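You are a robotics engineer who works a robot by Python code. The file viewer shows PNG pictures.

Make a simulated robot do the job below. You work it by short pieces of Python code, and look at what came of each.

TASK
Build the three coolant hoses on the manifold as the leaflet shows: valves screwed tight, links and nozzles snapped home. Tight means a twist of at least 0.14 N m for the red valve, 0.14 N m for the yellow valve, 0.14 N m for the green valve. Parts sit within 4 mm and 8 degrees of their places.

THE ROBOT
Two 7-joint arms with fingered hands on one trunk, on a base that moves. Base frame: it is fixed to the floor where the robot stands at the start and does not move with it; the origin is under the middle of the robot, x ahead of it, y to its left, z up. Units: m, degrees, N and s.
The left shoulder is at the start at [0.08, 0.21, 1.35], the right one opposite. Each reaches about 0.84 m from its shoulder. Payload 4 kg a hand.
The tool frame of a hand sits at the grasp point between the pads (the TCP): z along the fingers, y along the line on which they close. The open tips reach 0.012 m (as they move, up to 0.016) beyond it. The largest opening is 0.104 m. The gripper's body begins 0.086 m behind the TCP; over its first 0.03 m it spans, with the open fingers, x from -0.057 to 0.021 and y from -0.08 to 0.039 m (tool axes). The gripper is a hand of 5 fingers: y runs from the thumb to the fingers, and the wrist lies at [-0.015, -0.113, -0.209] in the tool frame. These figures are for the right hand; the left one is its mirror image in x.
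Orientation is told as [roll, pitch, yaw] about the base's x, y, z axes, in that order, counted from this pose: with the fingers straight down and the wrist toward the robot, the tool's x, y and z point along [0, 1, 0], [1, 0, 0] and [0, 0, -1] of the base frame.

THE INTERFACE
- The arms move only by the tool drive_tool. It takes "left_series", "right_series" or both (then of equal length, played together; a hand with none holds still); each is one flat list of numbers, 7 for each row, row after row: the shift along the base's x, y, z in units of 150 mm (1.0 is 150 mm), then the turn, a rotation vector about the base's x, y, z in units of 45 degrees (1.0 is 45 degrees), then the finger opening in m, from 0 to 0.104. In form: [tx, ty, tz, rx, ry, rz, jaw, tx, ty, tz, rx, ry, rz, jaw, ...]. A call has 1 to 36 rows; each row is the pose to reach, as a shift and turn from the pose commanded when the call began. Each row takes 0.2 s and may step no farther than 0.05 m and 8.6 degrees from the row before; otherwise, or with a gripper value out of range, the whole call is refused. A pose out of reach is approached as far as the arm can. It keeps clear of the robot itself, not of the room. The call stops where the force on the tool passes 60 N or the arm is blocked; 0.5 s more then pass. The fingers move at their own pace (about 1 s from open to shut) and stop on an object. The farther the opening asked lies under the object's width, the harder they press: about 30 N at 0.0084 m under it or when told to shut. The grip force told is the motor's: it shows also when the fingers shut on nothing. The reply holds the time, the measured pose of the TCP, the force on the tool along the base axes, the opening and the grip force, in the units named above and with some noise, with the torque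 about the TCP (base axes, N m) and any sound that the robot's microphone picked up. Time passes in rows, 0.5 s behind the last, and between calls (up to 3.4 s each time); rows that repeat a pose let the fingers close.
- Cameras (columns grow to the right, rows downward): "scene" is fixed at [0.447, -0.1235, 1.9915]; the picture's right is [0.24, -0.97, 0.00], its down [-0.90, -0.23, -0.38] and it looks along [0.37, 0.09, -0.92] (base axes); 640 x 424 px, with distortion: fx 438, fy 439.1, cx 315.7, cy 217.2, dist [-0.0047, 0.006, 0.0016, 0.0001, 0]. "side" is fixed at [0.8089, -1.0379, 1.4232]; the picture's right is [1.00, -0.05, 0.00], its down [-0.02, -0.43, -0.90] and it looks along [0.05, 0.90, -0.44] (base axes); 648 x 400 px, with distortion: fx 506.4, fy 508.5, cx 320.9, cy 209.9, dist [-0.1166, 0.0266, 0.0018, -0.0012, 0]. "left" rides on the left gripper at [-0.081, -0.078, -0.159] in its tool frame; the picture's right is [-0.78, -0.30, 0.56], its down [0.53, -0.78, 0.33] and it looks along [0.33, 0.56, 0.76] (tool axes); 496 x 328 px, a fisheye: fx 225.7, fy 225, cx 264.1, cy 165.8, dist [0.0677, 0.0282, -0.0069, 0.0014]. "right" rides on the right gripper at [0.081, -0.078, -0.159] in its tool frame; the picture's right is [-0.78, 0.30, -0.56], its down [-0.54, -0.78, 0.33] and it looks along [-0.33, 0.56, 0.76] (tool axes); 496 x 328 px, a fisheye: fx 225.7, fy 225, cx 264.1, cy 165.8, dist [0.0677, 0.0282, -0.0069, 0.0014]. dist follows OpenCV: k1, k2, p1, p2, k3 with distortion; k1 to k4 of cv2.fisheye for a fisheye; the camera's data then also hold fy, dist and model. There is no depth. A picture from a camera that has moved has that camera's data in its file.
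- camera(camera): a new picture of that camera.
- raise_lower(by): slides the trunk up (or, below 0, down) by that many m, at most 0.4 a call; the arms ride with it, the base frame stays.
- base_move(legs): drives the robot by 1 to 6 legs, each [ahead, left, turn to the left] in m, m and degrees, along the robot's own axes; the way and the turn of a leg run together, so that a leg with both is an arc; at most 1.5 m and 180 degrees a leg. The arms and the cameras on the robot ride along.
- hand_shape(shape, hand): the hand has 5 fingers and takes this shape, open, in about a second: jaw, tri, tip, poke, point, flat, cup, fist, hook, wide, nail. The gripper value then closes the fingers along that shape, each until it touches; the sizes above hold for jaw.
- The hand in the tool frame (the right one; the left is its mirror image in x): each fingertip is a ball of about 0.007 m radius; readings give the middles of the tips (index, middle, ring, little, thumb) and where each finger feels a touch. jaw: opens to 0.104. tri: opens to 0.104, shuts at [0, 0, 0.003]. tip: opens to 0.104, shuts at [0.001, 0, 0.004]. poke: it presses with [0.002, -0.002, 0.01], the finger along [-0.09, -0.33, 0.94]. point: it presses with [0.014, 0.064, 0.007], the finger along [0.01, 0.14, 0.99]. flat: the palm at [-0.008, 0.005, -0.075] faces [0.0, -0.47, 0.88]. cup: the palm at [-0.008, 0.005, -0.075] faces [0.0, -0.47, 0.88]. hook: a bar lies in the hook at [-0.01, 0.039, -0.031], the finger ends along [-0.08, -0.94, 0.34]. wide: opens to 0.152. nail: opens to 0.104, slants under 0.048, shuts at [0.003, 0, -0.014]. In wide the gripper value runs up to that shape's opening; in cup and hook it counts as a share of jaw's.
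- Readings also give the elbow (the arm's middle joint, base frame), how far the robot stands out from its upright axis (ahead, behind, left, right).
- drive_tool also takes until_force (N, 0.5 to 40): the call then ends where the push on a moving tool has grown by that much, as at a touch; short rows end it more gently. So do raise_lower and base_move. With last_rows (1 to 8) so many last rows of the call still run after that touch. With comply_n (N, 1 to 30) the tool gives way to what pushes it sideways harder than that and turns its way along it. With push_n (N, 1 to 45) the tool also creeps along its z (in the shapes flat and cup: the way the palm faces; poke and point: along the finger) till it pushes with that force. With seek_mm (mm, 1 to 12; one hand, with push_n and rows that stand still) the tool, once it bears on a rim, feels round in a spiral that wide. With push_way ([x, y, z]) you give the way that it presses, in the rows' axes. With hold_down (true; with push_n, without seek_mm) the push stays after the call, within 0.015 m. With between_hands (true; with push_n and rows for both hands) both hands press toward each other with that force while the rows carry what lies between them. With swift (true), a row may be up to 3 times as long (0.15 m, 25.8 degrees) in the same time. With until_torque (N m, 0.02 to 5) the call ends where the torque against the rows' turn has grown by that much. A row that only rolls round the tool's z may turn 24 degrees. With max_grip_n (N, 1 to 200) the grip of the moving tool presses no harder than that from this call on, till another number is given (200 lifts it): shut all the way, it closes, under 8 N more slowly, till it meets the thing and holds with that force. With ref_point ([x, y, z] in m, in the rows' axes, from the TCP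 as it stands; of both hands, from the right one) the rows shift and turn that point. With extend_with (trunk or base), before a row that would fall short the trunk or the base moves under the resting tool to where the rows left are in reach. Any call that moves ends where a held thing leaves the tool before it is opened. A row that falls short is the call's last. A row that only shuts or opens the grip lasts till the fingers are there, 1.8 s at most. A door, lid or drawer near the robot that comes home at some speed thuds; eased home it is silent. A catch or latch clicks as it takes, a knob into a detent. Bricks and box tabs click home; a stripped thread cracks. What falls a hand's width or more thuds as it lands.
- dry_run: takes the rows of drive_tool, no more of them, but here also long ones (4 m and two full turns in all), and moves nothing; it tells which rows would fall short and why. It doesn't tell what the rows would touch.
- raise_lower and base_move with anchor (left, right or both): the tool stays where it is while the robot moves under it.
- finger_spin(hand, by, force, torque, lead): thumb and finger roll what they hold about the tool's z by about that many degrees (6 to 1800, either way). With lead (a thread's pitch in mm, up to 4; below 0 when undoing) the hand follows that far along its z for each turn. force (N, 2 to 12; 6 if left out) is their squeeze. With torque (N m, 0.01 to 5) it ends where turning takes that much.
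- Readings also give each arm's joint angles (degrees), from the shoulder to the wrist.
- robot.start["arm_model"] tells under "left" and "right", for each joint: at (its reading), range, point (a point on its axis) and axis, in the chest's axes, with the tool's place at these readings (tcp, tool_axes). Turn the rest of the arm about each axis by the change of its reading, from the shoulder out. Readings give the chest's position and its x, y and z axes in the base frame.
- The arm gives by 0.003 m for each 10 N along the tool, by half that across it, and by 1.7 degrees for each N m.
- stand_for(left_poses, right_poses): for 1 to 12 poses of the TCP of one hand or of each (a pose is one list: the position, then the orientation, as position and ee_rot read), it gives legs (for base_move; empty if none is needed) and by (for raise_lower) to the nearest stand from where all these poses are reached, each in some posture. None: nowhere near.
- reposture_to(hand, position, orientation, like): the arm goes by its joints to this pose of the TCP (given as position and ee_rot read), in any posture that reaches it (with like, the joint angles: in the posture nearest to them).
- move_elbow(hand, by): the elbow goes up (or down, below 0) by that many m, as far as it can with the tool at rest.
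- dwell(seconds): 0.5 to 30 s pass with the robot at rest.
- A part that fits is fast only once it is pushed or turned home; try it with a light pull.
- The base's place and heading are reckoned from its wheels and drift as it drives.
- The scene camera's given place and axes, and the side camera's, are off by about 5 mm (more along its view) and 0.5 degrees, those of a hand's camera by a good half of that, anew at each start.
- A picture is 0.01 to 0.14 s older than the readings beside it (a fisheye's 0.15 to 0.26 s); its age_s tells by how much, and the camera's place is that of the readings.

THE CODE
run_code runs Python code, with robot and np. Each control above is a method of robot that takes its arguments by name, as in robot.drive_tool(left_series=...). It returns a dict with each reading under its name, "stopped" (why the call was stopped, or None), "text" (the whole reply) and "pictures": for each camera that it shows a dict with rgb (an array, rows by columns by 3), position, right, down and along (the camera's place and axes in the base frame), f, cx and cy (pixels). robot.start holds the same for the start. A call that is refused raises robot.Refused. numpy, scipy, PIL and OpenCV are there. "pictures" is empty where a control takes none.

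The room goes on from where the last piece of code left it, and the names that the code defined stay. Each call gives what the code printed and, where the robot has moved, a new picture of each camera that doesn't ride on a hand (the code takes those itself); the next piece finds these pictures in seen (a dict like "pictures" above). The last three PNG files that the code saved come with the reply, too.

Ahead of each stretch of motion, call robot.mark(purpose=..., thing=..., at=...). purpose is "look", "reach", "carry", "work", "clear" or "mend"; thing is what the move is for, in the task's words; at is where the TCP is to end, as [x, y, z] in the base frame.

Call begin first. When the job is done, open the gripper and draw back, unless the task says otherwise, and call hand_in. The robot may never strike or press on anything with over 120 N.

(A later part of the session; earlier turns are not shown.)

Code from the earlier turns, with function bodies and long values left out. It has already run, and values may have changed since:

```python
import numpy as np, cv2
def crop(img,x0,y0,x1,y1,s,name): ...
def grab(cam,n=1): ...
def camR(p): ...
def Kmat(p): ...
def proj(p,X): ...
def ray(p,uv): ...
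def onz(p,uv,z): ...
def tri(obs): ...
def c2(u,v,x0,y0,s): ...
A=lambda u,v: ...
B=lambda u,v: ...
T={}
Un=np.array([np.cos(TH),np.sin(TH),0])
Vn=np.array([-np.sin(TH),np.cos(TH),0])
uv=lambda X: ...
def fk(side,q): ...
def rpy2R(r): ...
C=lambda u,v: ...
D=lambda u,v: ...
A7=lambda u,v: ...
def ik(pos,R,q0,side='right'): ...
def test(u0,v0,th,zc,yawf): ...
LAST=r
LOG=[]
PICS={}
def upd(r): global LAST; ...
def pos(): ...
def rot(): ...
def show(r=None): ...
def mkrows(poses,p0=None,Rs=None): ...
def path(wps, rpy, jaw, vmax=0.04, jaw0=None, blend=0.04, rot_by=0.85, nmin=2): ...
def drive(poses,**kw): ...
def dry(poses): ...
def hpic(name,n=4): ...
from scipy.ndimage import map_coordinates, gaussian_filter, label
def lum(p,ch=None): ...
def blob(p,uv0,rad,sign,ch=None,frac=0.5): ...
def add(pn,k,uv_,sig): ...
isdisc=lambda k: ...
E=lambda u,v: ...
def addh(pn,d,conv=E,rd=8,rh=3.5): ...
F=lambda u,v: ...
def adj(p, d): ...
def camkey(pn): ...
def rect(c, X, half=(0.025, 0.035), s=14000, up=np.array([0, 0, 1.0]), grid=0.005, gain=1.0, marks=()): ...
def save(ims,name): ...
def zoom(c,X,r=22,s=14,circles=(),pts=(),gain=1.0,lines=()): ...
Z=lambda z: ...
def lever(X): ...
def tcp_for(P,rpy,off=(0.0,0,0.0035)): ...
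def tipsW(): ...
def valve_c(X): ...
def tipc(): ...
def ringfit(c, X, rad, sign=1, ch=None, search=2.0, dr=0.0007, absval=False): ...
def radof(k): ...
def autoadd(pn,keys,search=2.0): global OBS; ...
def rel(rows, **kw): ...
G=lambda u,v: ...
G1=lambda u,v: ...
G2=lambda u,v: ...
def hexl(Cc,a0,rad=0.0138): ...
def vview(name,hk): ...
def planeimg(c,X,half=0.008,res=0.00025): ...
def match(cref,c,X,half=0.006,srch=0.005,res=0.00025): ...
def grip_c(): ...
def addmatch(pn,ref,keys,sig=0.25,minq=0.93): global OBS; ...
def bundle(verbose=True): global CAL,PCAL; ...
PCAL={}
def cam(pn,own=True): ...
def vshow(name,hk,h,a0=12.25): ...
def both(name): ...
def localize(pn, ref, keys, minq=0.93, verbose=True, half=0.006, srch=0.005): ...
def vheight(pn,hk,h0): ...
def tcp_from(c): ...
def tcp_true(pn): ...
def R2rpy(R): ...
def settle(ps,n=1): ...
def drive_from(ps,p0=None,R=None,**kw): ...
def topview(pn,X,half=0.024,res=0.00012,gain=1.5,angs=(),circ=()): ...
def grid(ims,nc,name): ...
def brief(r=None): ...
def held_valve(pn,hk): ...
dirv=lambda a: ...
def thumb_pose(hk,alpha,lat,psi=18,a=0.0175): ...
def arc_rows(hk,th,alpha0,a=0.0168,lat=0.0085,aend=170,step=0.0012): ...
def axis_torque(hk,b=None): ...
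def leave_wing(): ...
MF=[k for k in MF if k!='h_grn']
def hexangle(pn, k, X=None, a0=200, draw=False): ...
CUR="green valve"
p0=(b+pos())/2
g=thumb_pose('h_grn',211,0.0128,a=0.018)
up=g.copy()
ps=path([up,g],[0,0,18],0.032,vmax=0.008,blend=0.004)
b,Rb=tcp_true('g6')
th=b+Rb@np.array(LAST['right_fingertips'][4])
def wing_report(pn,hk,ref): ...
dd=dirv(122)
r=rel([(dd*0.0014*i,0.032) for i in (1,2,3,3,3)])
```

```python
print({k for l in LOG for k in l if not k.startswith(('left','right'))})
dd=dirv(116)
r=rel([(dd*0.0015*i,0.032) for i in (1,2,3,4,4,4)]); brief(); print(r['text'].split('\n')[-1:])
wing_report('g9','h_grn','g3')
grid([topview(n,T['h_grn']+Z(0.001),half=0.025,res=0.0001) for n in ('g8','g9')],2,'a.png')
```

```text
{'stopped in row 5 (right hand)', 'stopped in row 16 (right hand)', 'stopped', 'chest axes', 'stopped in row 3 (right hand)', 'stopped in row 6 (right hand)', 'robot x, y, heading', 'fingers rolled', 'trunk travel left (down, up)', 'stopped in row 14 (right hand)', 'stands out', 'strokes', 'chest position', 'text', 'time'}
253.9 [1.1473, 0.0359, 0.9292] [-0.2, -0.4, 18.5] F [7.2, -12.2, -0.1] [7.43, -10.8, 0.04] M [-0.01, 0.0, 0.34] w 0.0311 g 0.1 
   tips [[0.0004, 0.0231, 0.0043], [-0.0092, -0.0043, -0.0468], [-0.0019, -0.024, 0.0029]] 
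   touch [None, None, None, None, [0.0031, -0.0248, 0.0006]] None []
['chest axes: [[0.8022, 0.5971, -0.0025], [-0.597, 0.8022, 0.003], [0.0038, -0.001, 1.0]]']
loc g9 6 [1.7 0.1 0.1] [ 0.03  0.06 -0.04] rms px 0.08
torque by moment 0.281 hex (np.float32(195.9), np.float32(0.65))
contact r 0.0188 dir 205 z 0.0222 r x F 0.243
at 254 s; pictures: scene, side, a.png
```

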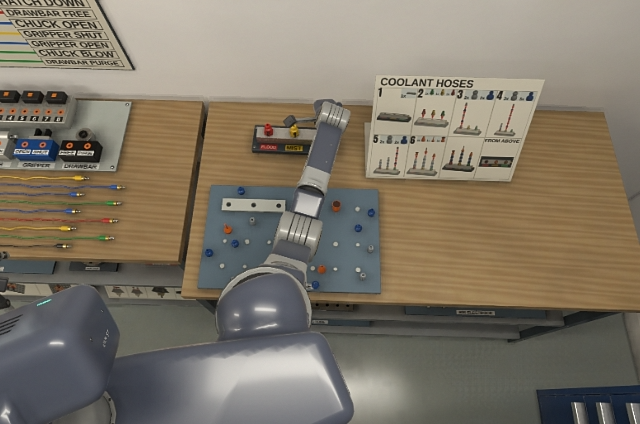

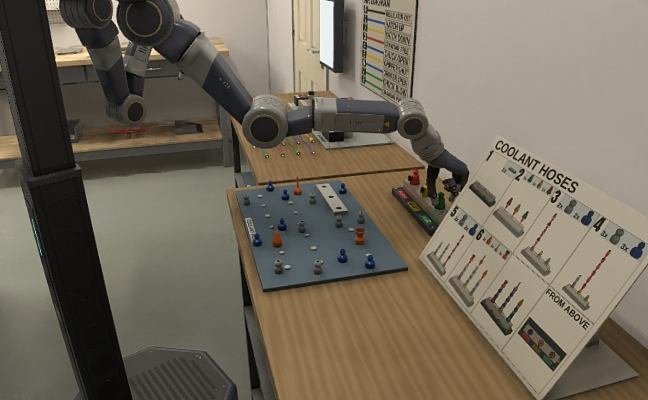

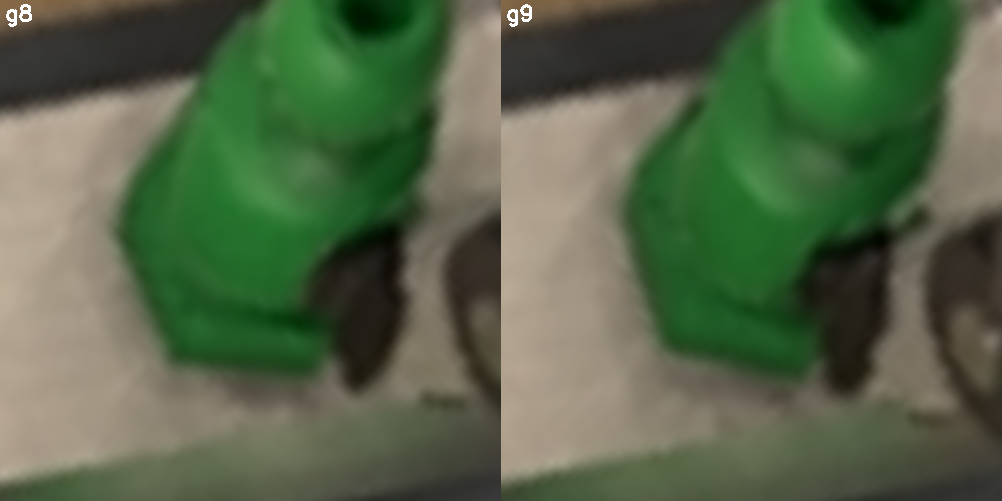

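```python
back=dirv(303)*0.0175
robot.mark(purpose="clear",thing="green valve",at=[float(x) for x in pos()+dirv(303)*0.004+Z(0.036)])
r=rel([(back*0.4,0.032),(back*0.85,0.032),(back+Z(0.005),0.032),(back+Z(0.022),0.032),(back+Vn*0.005+Z(0.036),0.032)]); brief()
CUR="yellow valve"
g=thumb_pose('h_yel',203,0.0125,a=0.018)
robot.mark(purpose="reach",thing=CUR,at=[float(x) for x in g])
ps=path([g+Z(0.04),g],[0,0,18],0.032,vmax=0.02,blend=0.015)
r=drive(settle(ps)); brief(); print(g)
both('y8'); localize('y8','y3',MF,minq=0.85); b,Rb=tcp_true('y8'); print('true-target',b-g)
th=b+Rb@np.array(LAST['right_fingertips'][4]); print('thumb along, lateral, height',(th-T['h_yel'])@dirv(203),(th-T['h_yel'])@dirv(293),(th-T['h_yel'])[2])
print(hexangle('y8','h_yel'))
if abs((th-T['h_yel'])@dirv(203)-0.0175)<0.003 and not len(grip_c()):
    e1=T['h_yel']+dirv(203)*0.0172+dirv(293)*0.0085+Z(0.020)-th
    rows=[e1*0.5,e1]+[e1+dirv(119)*0.002*i for i in range(1,8)]
    robot.mark(purpose="work",thing=CUR,at=[float(x) for x in pos()+e1+dirv(119)*0.004])
    r=rel([(d,0.032) for d in rows+rows[-1:]*2]); brief()
    wing_report('y9','h_yel','y3')
    grid([topview(n,T['h_yel']+Z(0.001),half=0.025,res=0.0001) for n in ('y8','y9')],2,'a.png')
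```

```text
255.4 [1.1519, 0.033, 0.9667] [0.1, -0.1, 18.2] F [0.5, 0.4, 0.8] None M [0.0, 0.03, 0.01] w 0.0305 g 0.0 
   tips [[0.0004, 0.0231, 0.0043], [-0.0092, -0.0043, -0.0468], [0.002, -0.024, 0.0018]] 
   touch None None []
257.2 [1.1397, 0.0992, 0.9271] [0.0, 0.2, 17.9] F [0.4, 0.4, -0.3] None M [-0.01, 0.0, 0.03] w 0.0304 g 0.0 
   tips [[0.0004, 0.0231, 0.0043], [-0.0092, -0.0043, -0.0468], [-0.0002, -0.0241, 0.0032]] 
   touch None None []
[1.1386 0.0994 0.9295]
loc y8 7 [ 0.3  0.  -0.5] [ 0.01  0.03 -0.  ] rms px 0.14
true-target [ 0.0013 -0.0003 -0.002 ]
thumb along, lateral, height 0.01656241019045005 0.013498678227600517 0.01737789835749226
(np.float32(204.5), np.float32(0.65))
259.9 [1.1332, 0.1077, 0.9297] [-0.2, 0.1, 18.3] F [6.2, -10.5, 0.1] [6.01, -10.86, -0.62] M [0.01, 0.01, 0.32] w 0.0312 g 0.1 
   tips [[0.0004, 0.0231, 0.0043], [-0.0092, -0.0043, -0.0468], [-0.0029, -0.0237, 0.0033]] 
   touch [None, None, None, None, [0.0023, -0.0254, 0.0018]] None []
loc y9 8 [ 0.2 -1.2 -0.8] [ 0.01 -0.02  0.01] rms px 0.14
torque by moment 0.259 hex (np.float32(199.0), np.float32(0.66))
contact r 0.0197 dir 203 z 0.0214 r x F 0.243
at 260 s; pictures: scene, side, a.png
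```

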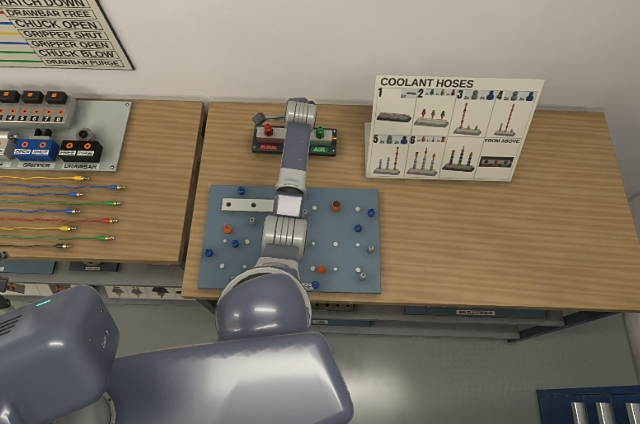

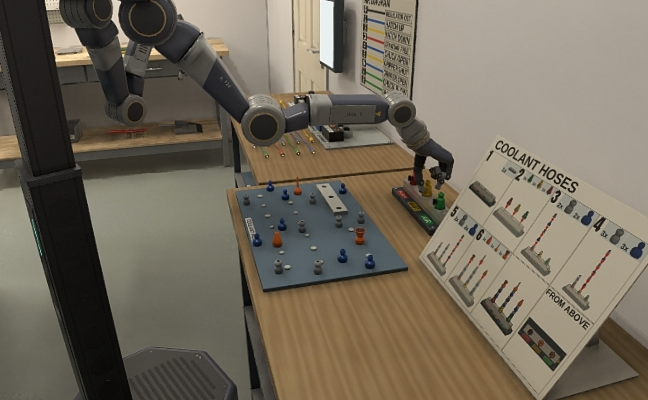

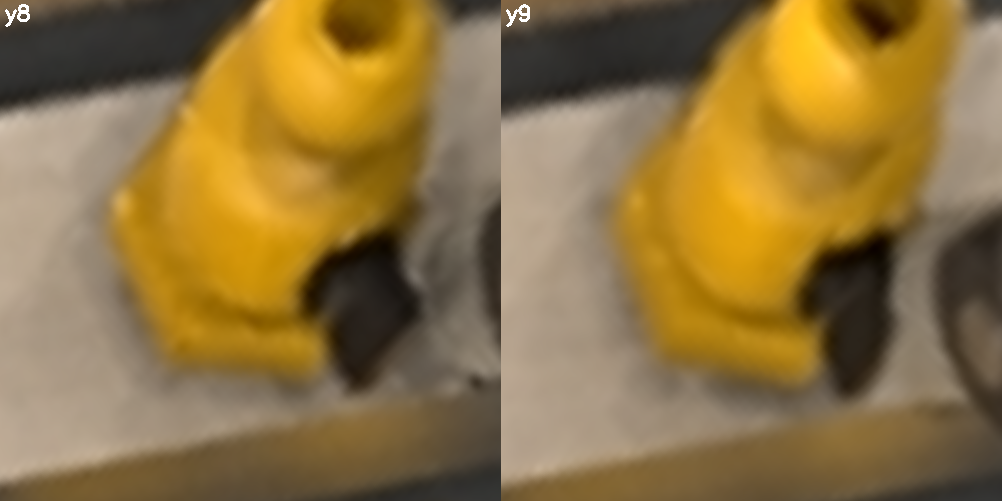

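```python
dd=dirv(113)
r=rel([(dd*0.0013,0.032),(dd*0.0026,0.032),(dd*0.0026,0.032)]); brief(); print(r['text'].split('\n')[-1:])
back=dirv(298)*0.0185
robot.mark(purpose="clear",thing="yellow valve",at=[float(x) for x in pos()+dirv(298)*0.004-Un*0.012+Z(0.04)])
r=rel([(back*0.4,0.032),(back*0.85,0.032),(back+Z(0.005),0.032),(back+Z(0.022),0.032),(back-Un*0.012+Z(0.04),0.032)]); brief()
g=T['b_farL']+Z(0.035)
robot.mark(purpose="reach",thing="blue link",at=[float(x) for x in g])
ps=path([g+Z(0.04),g],[0,0,20],0.034,vmax=0.04,blend=0.03)
r=drive(settle(ps)); brief(); print(g)
both('b1')
crop(PICS['b1'][0]['rgb'],0,0,496,328,3,'b.png')
```

```text
261.1 [1.1332, 0.1075, 0.9297] [-0.4, 0.0, 18.1] F [7.7, -15.2, -1.6] None M [0.01, -0.02, 0.41] w 0.0325 g 0.0 
   tips [[0.0004, 0.0231, 0.0043], [-0.0092, -0.0043, -0.0468], [-0.0005, -0.024, 0.0031]] 
   touch [None, None, None, None, [0.004, -0.0241, 0.0004]] None []
['chest axes: [[0.8023, 0.597, -0.0022], [-0.597, 0.8023, 0.0034], [0.0038, -0.0014, 1.0]]']
262.6 [1.1254, 0.099, 0.9704] [0.0, 0.1, 17.9] F [0.0, 0.1, -0.1] None M [0.02, -0.03, 0.01] w 0.03 g 0.0 
   tips [[0.0004, 0.0231, 0.0043], [-0.0092, -0.0043, -0.0468], [0.0022, -0.0237, 0.0025]] 
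   touch None None []
265.3 [0.9283, 0.2121, 0.9325] [-0.2, 0.2, 19.9] F [-0.1, -0.2, 0.3] None M [-0.01, -0.02, -0.02] w 0.0317 g 0.1 
   tips [[-0.0007, 0.0241, 0.0036], [-0.0092, -0.0043, -0.0468], [0.0003, -0.0248, 0.0032]] 
   touch None None []
[0.9249 0.2126 0.9319]
at 265 s; pictures: scene, side, b.png
```

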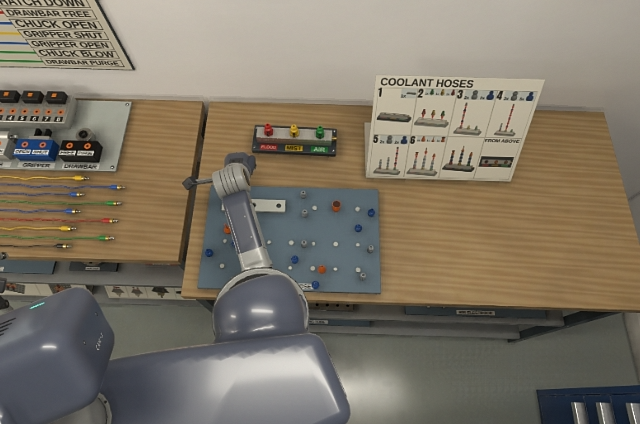

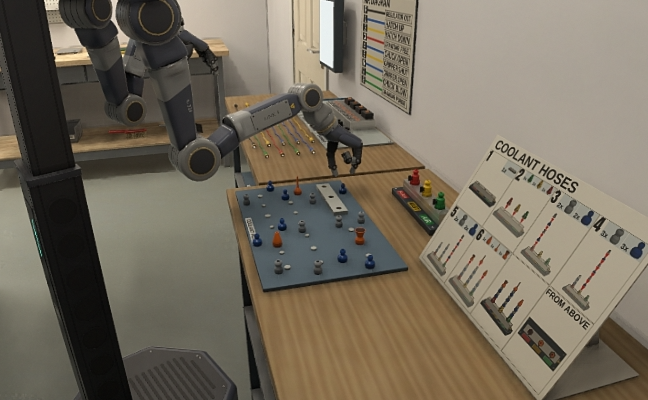

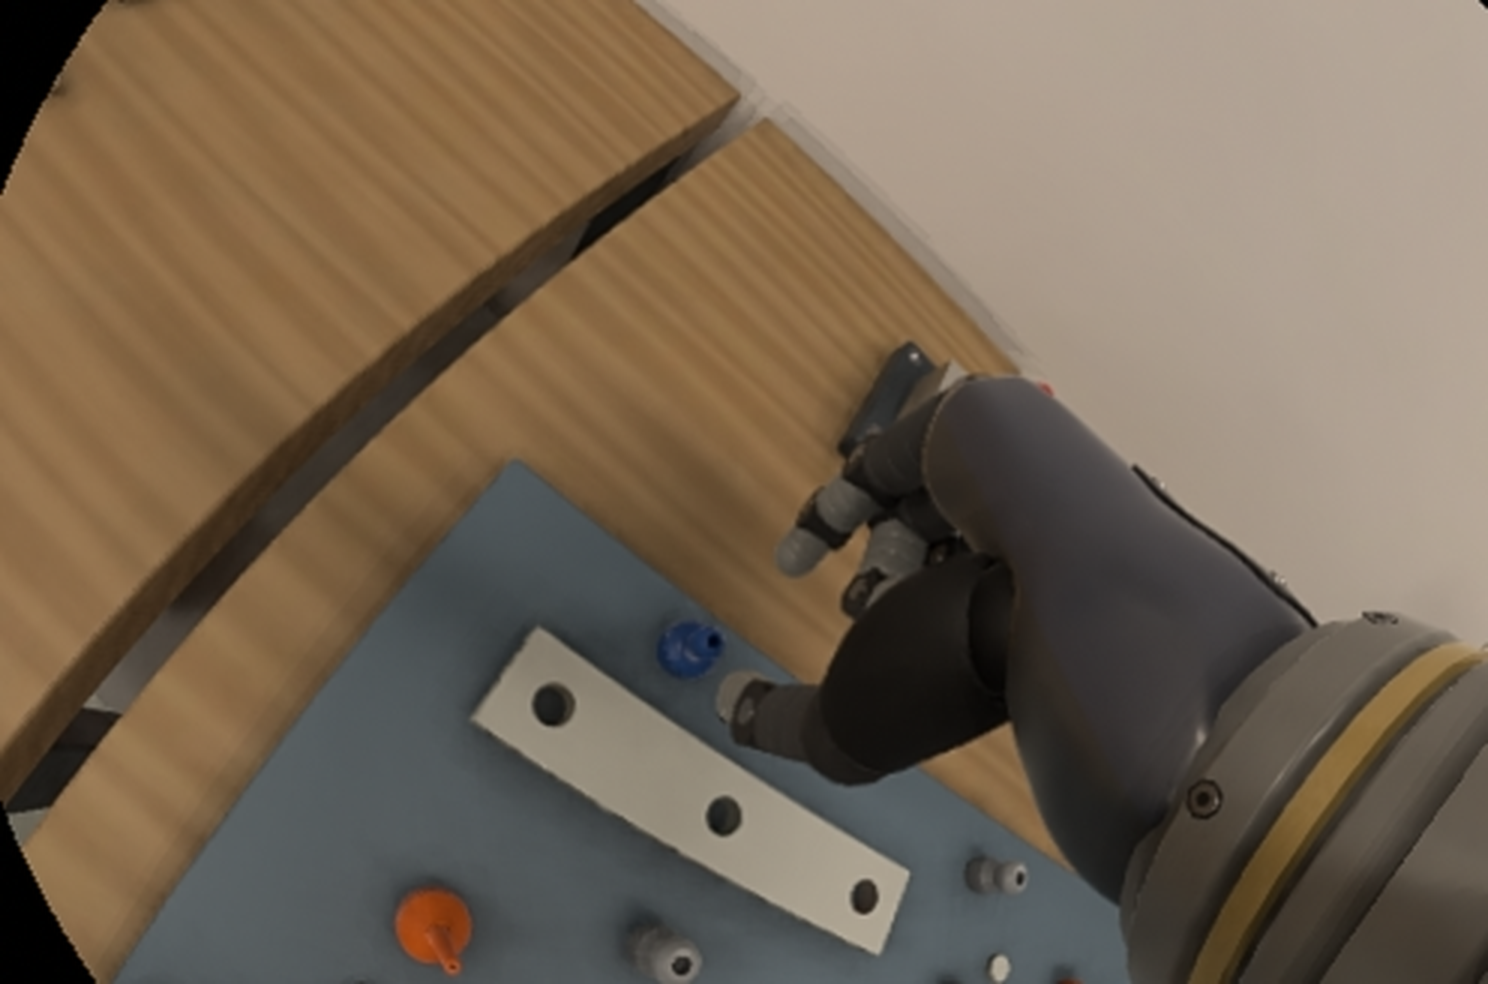

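```python
TRAYF=['g2','b_L2','e1','e2','e3','needle','g4']
def link_c(X,kind):
    if kind=='b': return [(X,0.0023),(X+Z(-0.004),-0.006),(X+Z(-0.020),-0.0107),(X+Z(-0.028),0.008,(255,255,0))]
    return [(X,0.003),(X+Z(-0.0055),-0.008),(X+Z(-0.021),-0.0088),(X+Z(-0.0285),0.0065,(255,255,0))]
PCAL['b1']=np.zeros(6); c=cam('b1')
for k in ('b_farL','g2','g4','needle'):
    u,s=ringfit(c,T[k],*radof(k),search=3); print(k,round(s,1),onz(c,u,T[k][2])[0]-T[k])
b,Rb=tcp_true('b1'); print(b-pos())
NATB=np.array([0.0012,-0.0003,0.0035])
ball=T['b_farL']+Z(-0.004); g=tcp_for(ball,[0,0,20],NATB)
robot.mark(purpose="reach",thing="blue link",at=[float(x) for x in g])
ps=path([g+Z(0.015),g],[0,0,20],0.024,vmax=0.015,blend=0.01)
r=drive_from(settle(ps),(b+pos())/2); brief(); print(g)
def at_pick(pn,k,kind,dz):
    both(pn); PCAL[pn]=np.zeros(6); c=cam(pn)
    u,s=ringfit(c,T[k],*radof(k),search=4); b,Rb=tcp_true(pn)
    zt=T[k][2]+0.5*(b[2]-pos()[2])
    X=onz(c,u,zt)[0]; bt=(X+Z(-dz)-b)@Rb
    print('ring',round(s,1),'shift',X-T[k],'ball in tool',bt,'by readings',(T[k]+Z(-dz)-pos())@rot())
    cs=link_c(X,kind) if kind in 'bg' else [(X,radof(k)[0])]
    save([zoom(c,X+Z(-0.01),r=40,s=9,circles=cs+tipc(),gain=1.6),zoom(cam('SD'+pn),X,r=20,s=18,circles=cs+tipc(),gain=1.5)],'a.png')
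    return bt
bt=at_pick('b2','b_farL','b',0.004)
```

```text
b_farL 4.5 [-0.001  -0.0007  0.    ]
g2 7.9 [-0.0005  0.0001  0.    ]
g4 1.1 [ 0.0056 -0.004   0.    ]
needle 2.6 [-0.0003 -0.0004  0.    ]
[-0.0017 -0.0011  0.0001]
266.7 [0.9233, 0.2117, 0.8956] [0.2, -0.3, 19.9] F [1.2, 0.5, 0.5] None M [-0.01, -0.01, 0.02] w 0.0237 g 0.1 
   tips [[-0.0008, 0.0185, 0.0039], [-0.0077, -0.0041, -0.0469], [0.0003, -0.0201, 0.0028]] 
   touch None None []
[0.9256 0.2116 0.8964]
ring 3.5 shift [-0.001   0.0006 -0.0002] ball in tool [0.0007 0.0008 0.0025] by readings [0.0003 0.0018 0.0028]
at 267 s; pictures: scene, side, a.png
```

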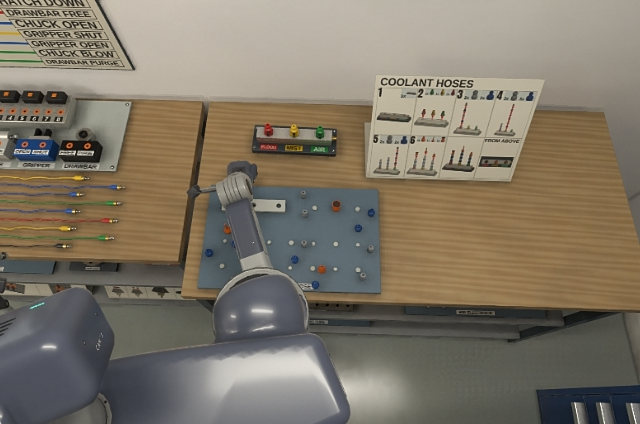

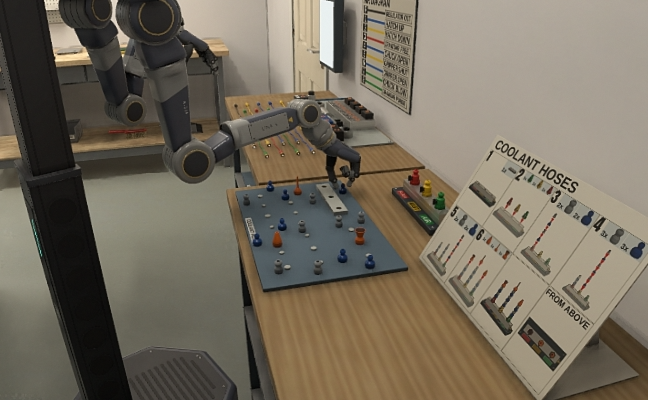

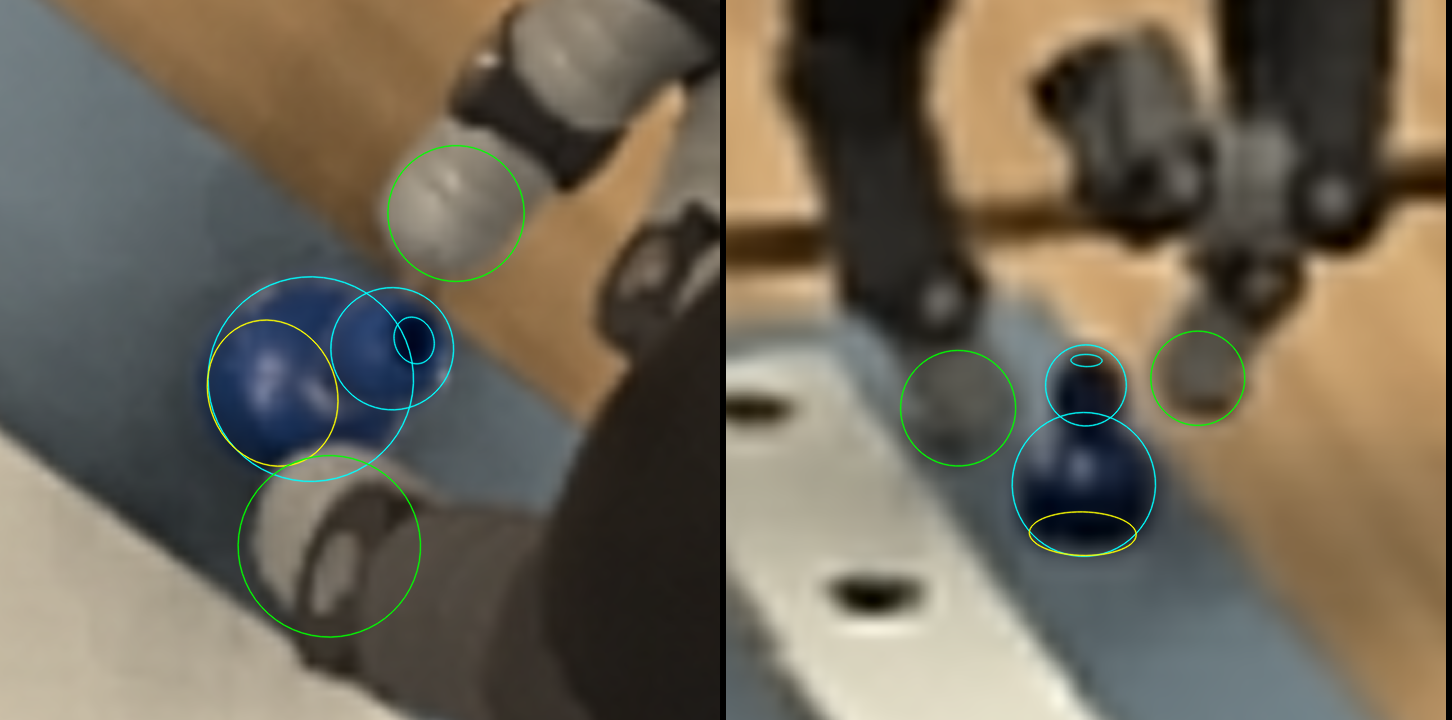

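```python
d=rot()@(bt-np.array([0.0009,0.0,0.0036]))
r=rel([(d,0.02),(d,0.0),(d,0.0)],max_grip_n=12); brief()
both('b3'); PCAL['b3']=np.zeros(6); c=cam('b3')
X=T['b_farL']
save([zoom(c,X+Z(-0.01),r=40,s=9,circles=link_c(X,'b')+tipc(),gain=1.6),zoom(cam('SDb3'),X,r=20,s=18,circles=link_c(X,'b')+tipc(),gain=1.5)],'a.png')
```

```text
268.2 [0.9239, 0.2124, 0.8968] [0.2, -0.3, 19.9] F [-0.1, -0.2, 0.3] [-0.02, -0.3, -0.01] M [0.03, 0.05, 0.0] w 0.0088 g 6.9 
   tips [[0.0018, 0.0107, 0.004], [-0.0079, -0.0039, -0.051], [0.0011, -0.0099, 0.0025]] 
   touch [[0.0031, 0.0069, 0.004], None, None, None, [0.0016, -0.0048, 0.0042]] None []
at 268 s; pictures: scene, side, a.png
```

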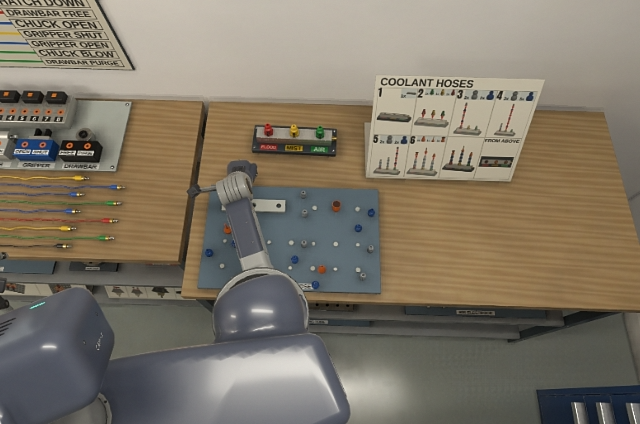

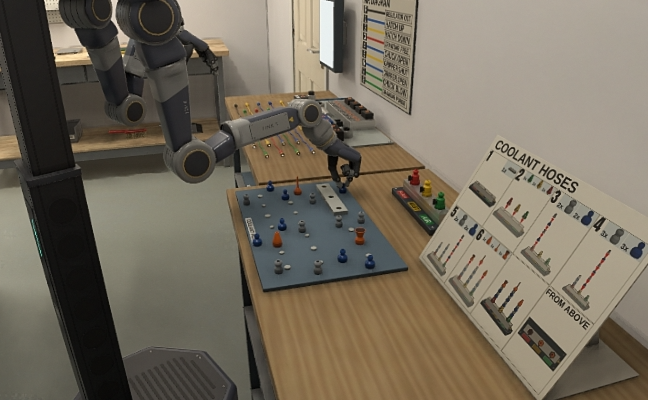

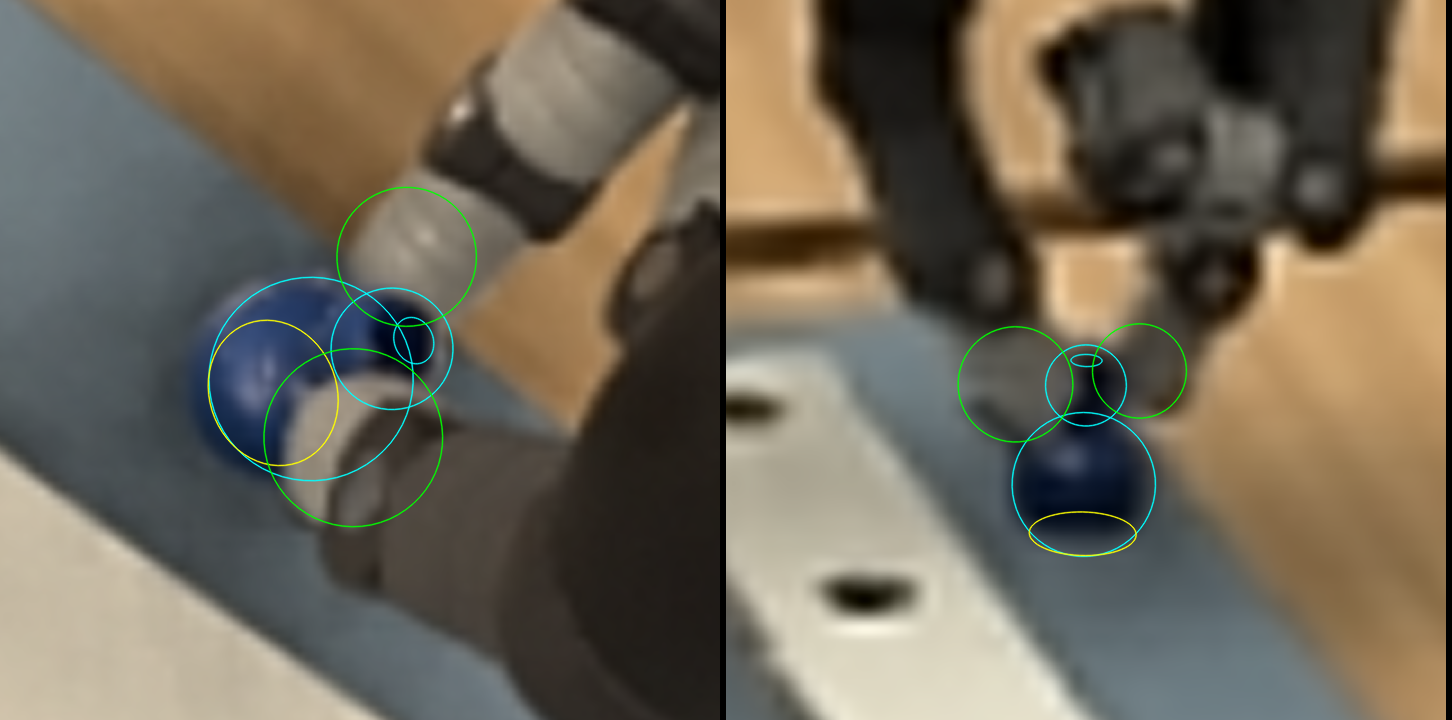

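```python
TOP={'h_red':0.0391,'h_yel':0.0391,'h_grn':0.0391}   # height of the topmost ball's top over the manifold
gc=np.array([0.0025,0.0007,0.004])
ballt=T['h_red']+Z(TOP['h_red']+0.006+0.024)
g=tcp_for(ballt,[0,0,20],gc)
p0=pos()
ps=path([p0+Z(0.085),g+Z(0.025),g],[0,0,20],0.0,vmax=0.035,blend=0.04)
robot.mark(purpose="carry",thing="blue link",at=[float(x) for x in g])
r=drive(settle(ps)); brief(); print(g)
both('b4'); localize('b4','p7',MF,minq=0.85)
from scipy.ndimage import spline_filter
def spherefit(c,X,rad,arc=(100,260),search=4.0,dr=0.0006,sign=None):
    # image centre of a sphere's outline, from the colour edge along an arc (image angles, degrees; 180 is left)
    d=X-c['position']; d/=np.linalg.norm(d); e1=np.cross(d,[0,0,1.]); e1/=np.linalg.norm(e1); e2=np.cross(d,e1)
    t=np.linspace(0,2*np.pi,90,endpoint=False); e=np.outer(np.cos(t),e1)+np.outer(np.sin(t),e2)
    c0=proj(c,X)[0]; a=proj(c,X+e*(rad+dr)); b=proj(c,X+e*(rad-dr))
    an=np.degrees(np.arctan2(-(a-c0)[:,1],(a-c0)[:,0])); m=((an-arc[0])%360)<=(arc[1]-arc[0]); a=a[m];b=b[m]
    x0,y0=np.maximum(np.round(c0).astype(int)-35,0); W=[spline_filter(c['rgbf'][y0:y0+71,x0:x0+71,k].astype(float)) for k in range(3)]
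    def sc(D):
        aa=a[None]+D[:,None]-[x0,y0]; bb=b[None]+D[:,None]-[x0,y0]
        df=[map_coordinates(w,[aa[...,1],aa[...,0]],order=3,prefilter=False,mode='nearest')-map_coordinates(w,[bb[...,1],bb[...,0]],order=3,prefilter=False,mode='nearest') for w in W]
        return np.sqrt(np.sqrt(sum(x*x for x in df))+1).mean(1)
    best=np.zeros(2)
    for st,n in ((search/8,8),(search/48,6)):
        g_=np.arange(-n,n+1)*st; D=best+np.array(np.meshgrid(g_,g_)).reshape(2,-1).T; s=sc(D); best=D[np.argmax(s)]
    return c0+best,s.max()
c=cam('b2'); u,s=ringfit(c,T['b_farL'],0.0023,1); X=onz(c,u,T['b_farL'][2])[0]
for rr in (0.0100,0.0105,0.011,0.0115):
    u,s=spherefit(c,X+Z(-0.020),rr,arc=(70,260)); print(rr,round(s,2),onz(c,u,X[2]-0.020)[0]-X)
b,Rb=tcp_true('b4'); c=cam('b4'); top=b+Rb@gc+Z(0.004)
vt=T['h_red']+Z(TOP['h_red'])
cs=link_c(top,'b')+[(vt+Z(-0.0055),-0.008,(0,255,0))]
print(top-vt)
save([zoom(c,top+Z(-0.025),r=39,s=10,circles=cs,gain=1.5),zoom(cam('SDb4'),top+Z(-0.025),r=18,s=22,circles=cs,gain=1.4)],'a.png')
```

```text
271.6 [1.1132, 0.1817, 0.9796] [0.3, 0.1, 20.3] F [-0.1, 0.8, 1.0] None M [-0.02, -0.03, 0.02] w 0.009 g 5.3 
   tips [[0.0016, 0.0111, 0.004], [-0.0077, -0.0028, -0.0577], [0.0004, -0.0111, 0.0033]] 
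   touch [[0.0014, 0.0063, 0.0045], None, None, None, [0.002, -0.0053, 0.0041]] None []
[1.1126 0.1814 0.9801]
loc b4 6 [ 1.8 -0.6 -0.3] [-0.01  0.06  0.04] rms px 0.08
0.01 4.27 [ 0.0037 -0.0012 -0.02  ]
0.0105 4.02 [ 0.0045 -0.0018 -0.02  ]
0.011 3.95 [ 0.0051 -0.0003 -0.02  ]
0.0115 3.99 [ 0.0057 -0.0009 -0.02  ]
[ 0.0026 -0.0008  0.0339]
at 272 s; pictures: scene, side, a.png
```

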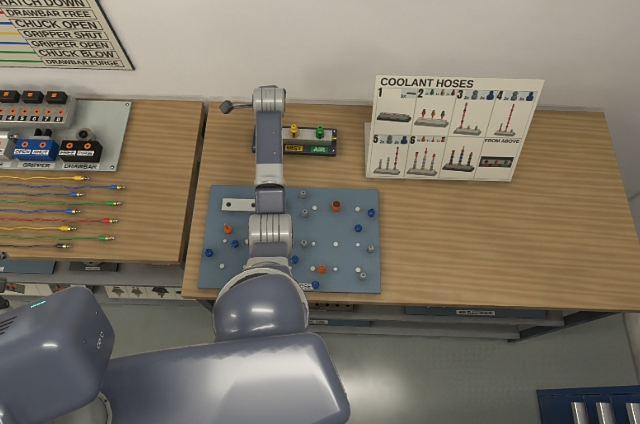

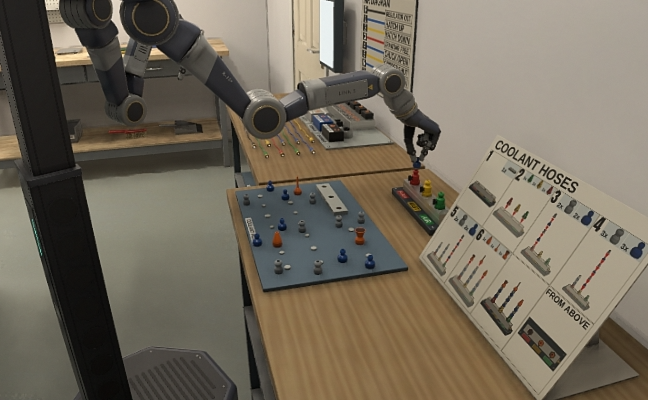

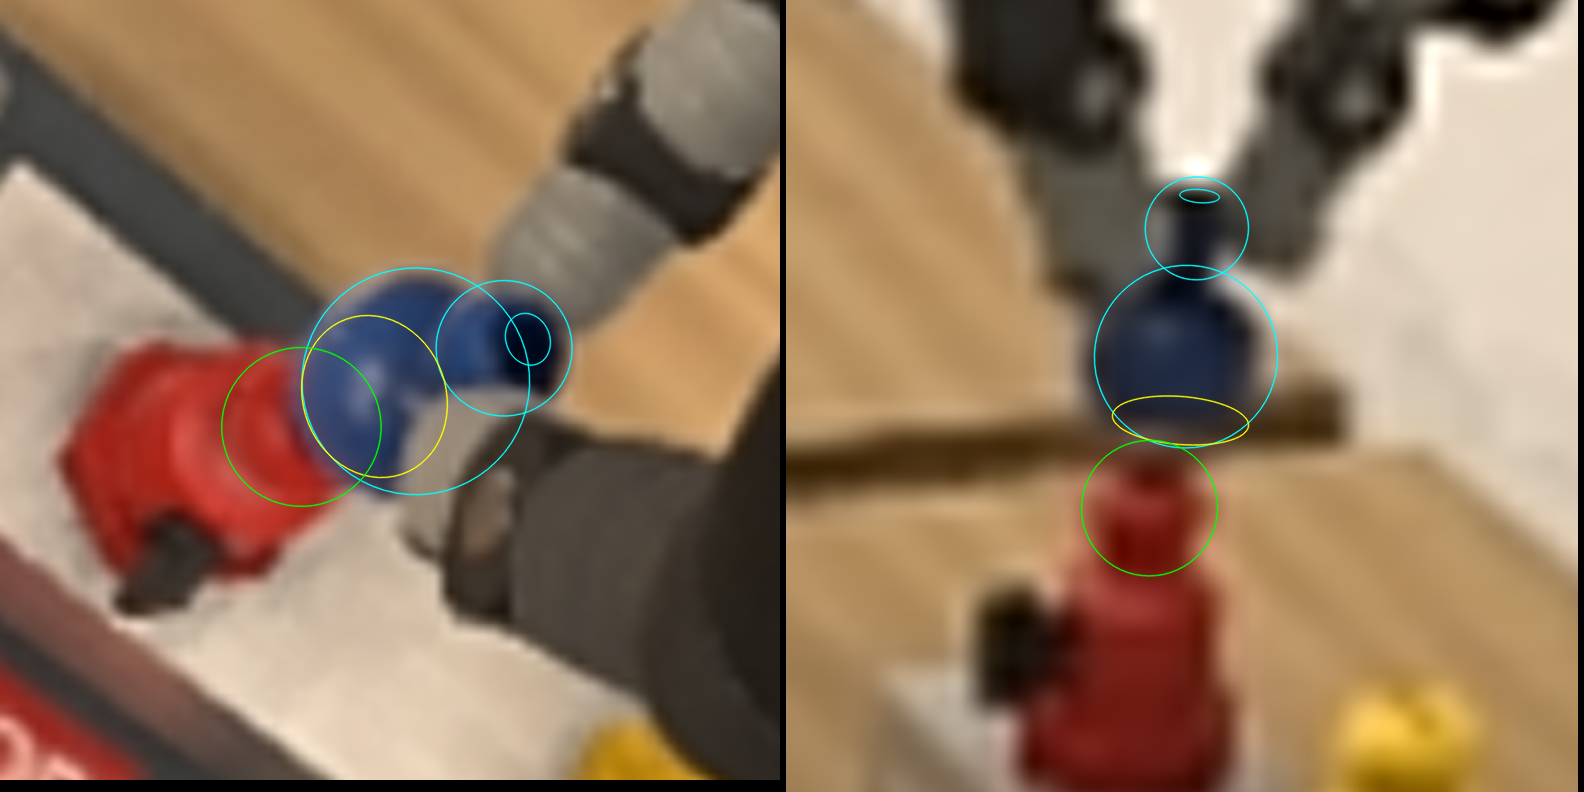

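```python
d=np.array([-0.0018,0.0006,0])
robot.mark(purpose="work",thing="blue link",at=[float(x) for x in pos()+d+Z(-0.019)])
r=rel([(d+Z(-0.002),0)]+[(d+Z(-0.002-0.003*i),0) for i in range(1,6)],until_force=4); brief(); print(r['text'].split('\n')[-2:])
def over(pn,hk,kind,ref='p7',gc=None,name='a.png'):
    both(pn); localize(pn,ref,MF,minq=0.8)
    b,Rb=tcp_true(pn); c=cam(pn); dz=0.004 if kind=='b' else 0.0055
    tc=grip_c(); gz=0.004 if len(tc)!=2 else tc.mean(0)[2]
    top=b+Rb@np.array([0.002,0.0,gz-dz]); u,s=ringfit(c,top,0.0023 if kind=='b' else 0.003,1,search=4); top=onz(c,u,top[2])[0]
    vt=T[hk]+Z(TOP[hk]); print('ring',round(s,1),'top in tool',(top-b)@Rb,'top - lower top',top-vt)
    lowr,lowd=(0.008,0.0055) if kind=='b' else (0.006,0.004)
    cs=link_c(top,kind)+[(vt+Z(-lowd),-lowr,(0,255,0))]
    save([zoom(c,top+Z(-0.022),r=39,s=10,circles=cs,gain=1.5),zoom(cam('SD'+pn),top+Z(-0.022),r=18,s=22,circles=cs,gain=1.4)],name)
    return top-vt
o=over('b5','h_red','b')
```

```text
273.2 [1.112, 0.181, 0.9632] [0.3, 0.1, 20.3] F [0.8, 0.8, 0.5] None M [-0.01, 0.01, 0.0] w 0.009 g 5.3 
   tips [[0.0016, 0.0111, 0.004], [-0.0077, -0.0028, -0.0577], [0.0004, -0.0111, 0.0033]] 
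   touch [[0.0023, 0.0065, 0.0041], None, None, None, [0.0019, -0.0053, 0.004]] None []
['chest position: [0.3416, 0.0939, 1.3505]', 'chest axes: [[0.802, 0.5973, -0.0027], [-0.5973, 0.802, 0.0003], [0.0023, 0.0014, 1.0]]']
loc b5 8 [ 1.3  0.4 -1.5] [-0.08  0.04  0.03] rms px 0.11
ring 3.3 top in tool [ 0.0035 -0.0024  0.0001] top - lower top [-0.0038 -0.0005  0.0175]
at 273 s; pictures: scene, side, a.png
```

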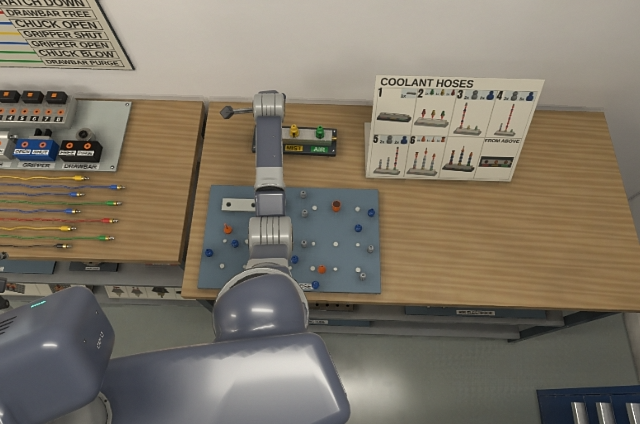

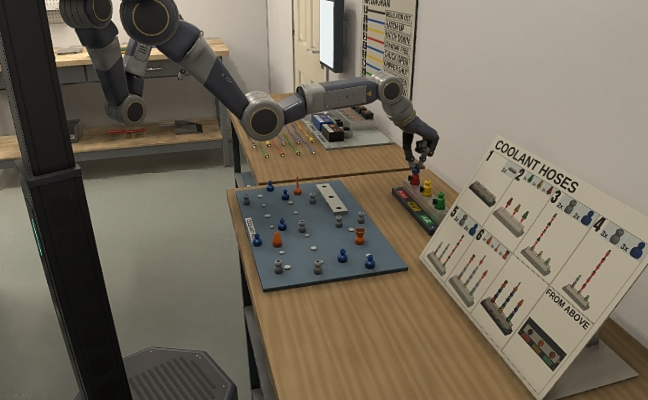

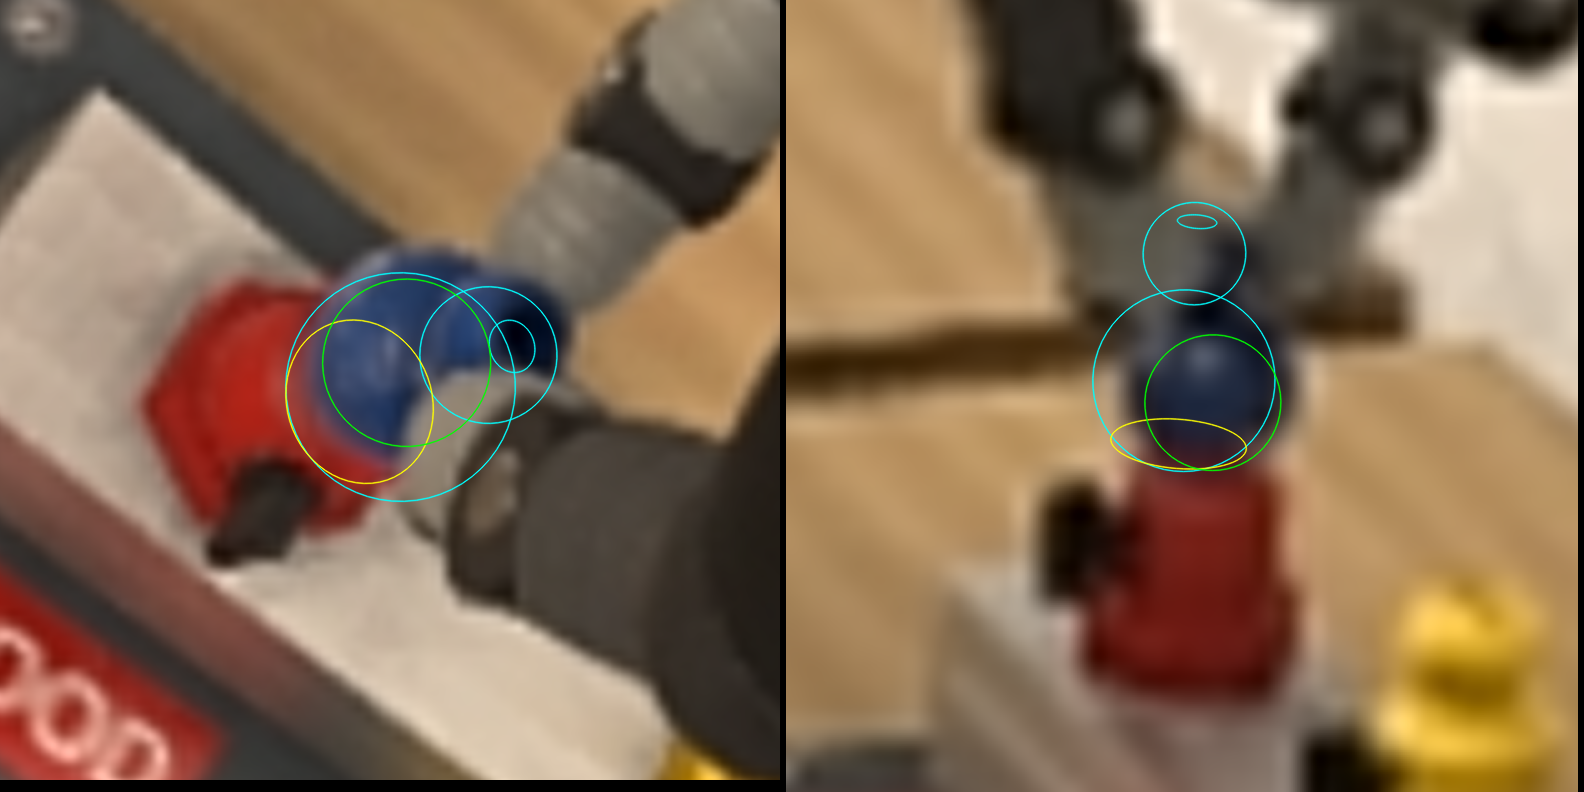

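```python
r=rel([(Z(-0.002*i),0) for i in range(1,6)],until_force=5); brief(); print(r['text'].split('\n')[-2:])
o=over('b6','h_red','b')
```

```text
274.6 [1.1126, 0.1811, 0.9613] [0.3, -0.3, 20.2] F [2.6, 0.5, 1.3] None M [0.02, -0.01, 0.01] w 0.0088 g 9.7 
   tips [[0.0016, 0.0111, 0.004], [-0.0075, -0.0027, -0.0591], [-0.0003, -0.0095, 0.0018]] 
   touch [[0.0024, 0.0075, 0.0038], None, None, None, [0.0017, -0.0051, 0.0024]] stopped in row 4 (right hand): the force on the tool changed by as much as was asked; the commanded pose now lies on the row's line, as far along as the tool got [('heard', 'snap')]
['heard: snap', "stopped in row 4 (right hand): the force on the tool changed by as much as was asked; the commanded pose now lies on the row's line, as far along as the tool got"]
loc b6 8 [ 0.8 -1.1  0.4] [0.02 0.05 0.07] rms px 0.08
ring 3.3 top in tool [ 0.0014 -0.0006 -0.0009] top - lower top [-0.0004 -0.0018  0.016 ]
at 275 s; pictures: scene, side, a.png
```

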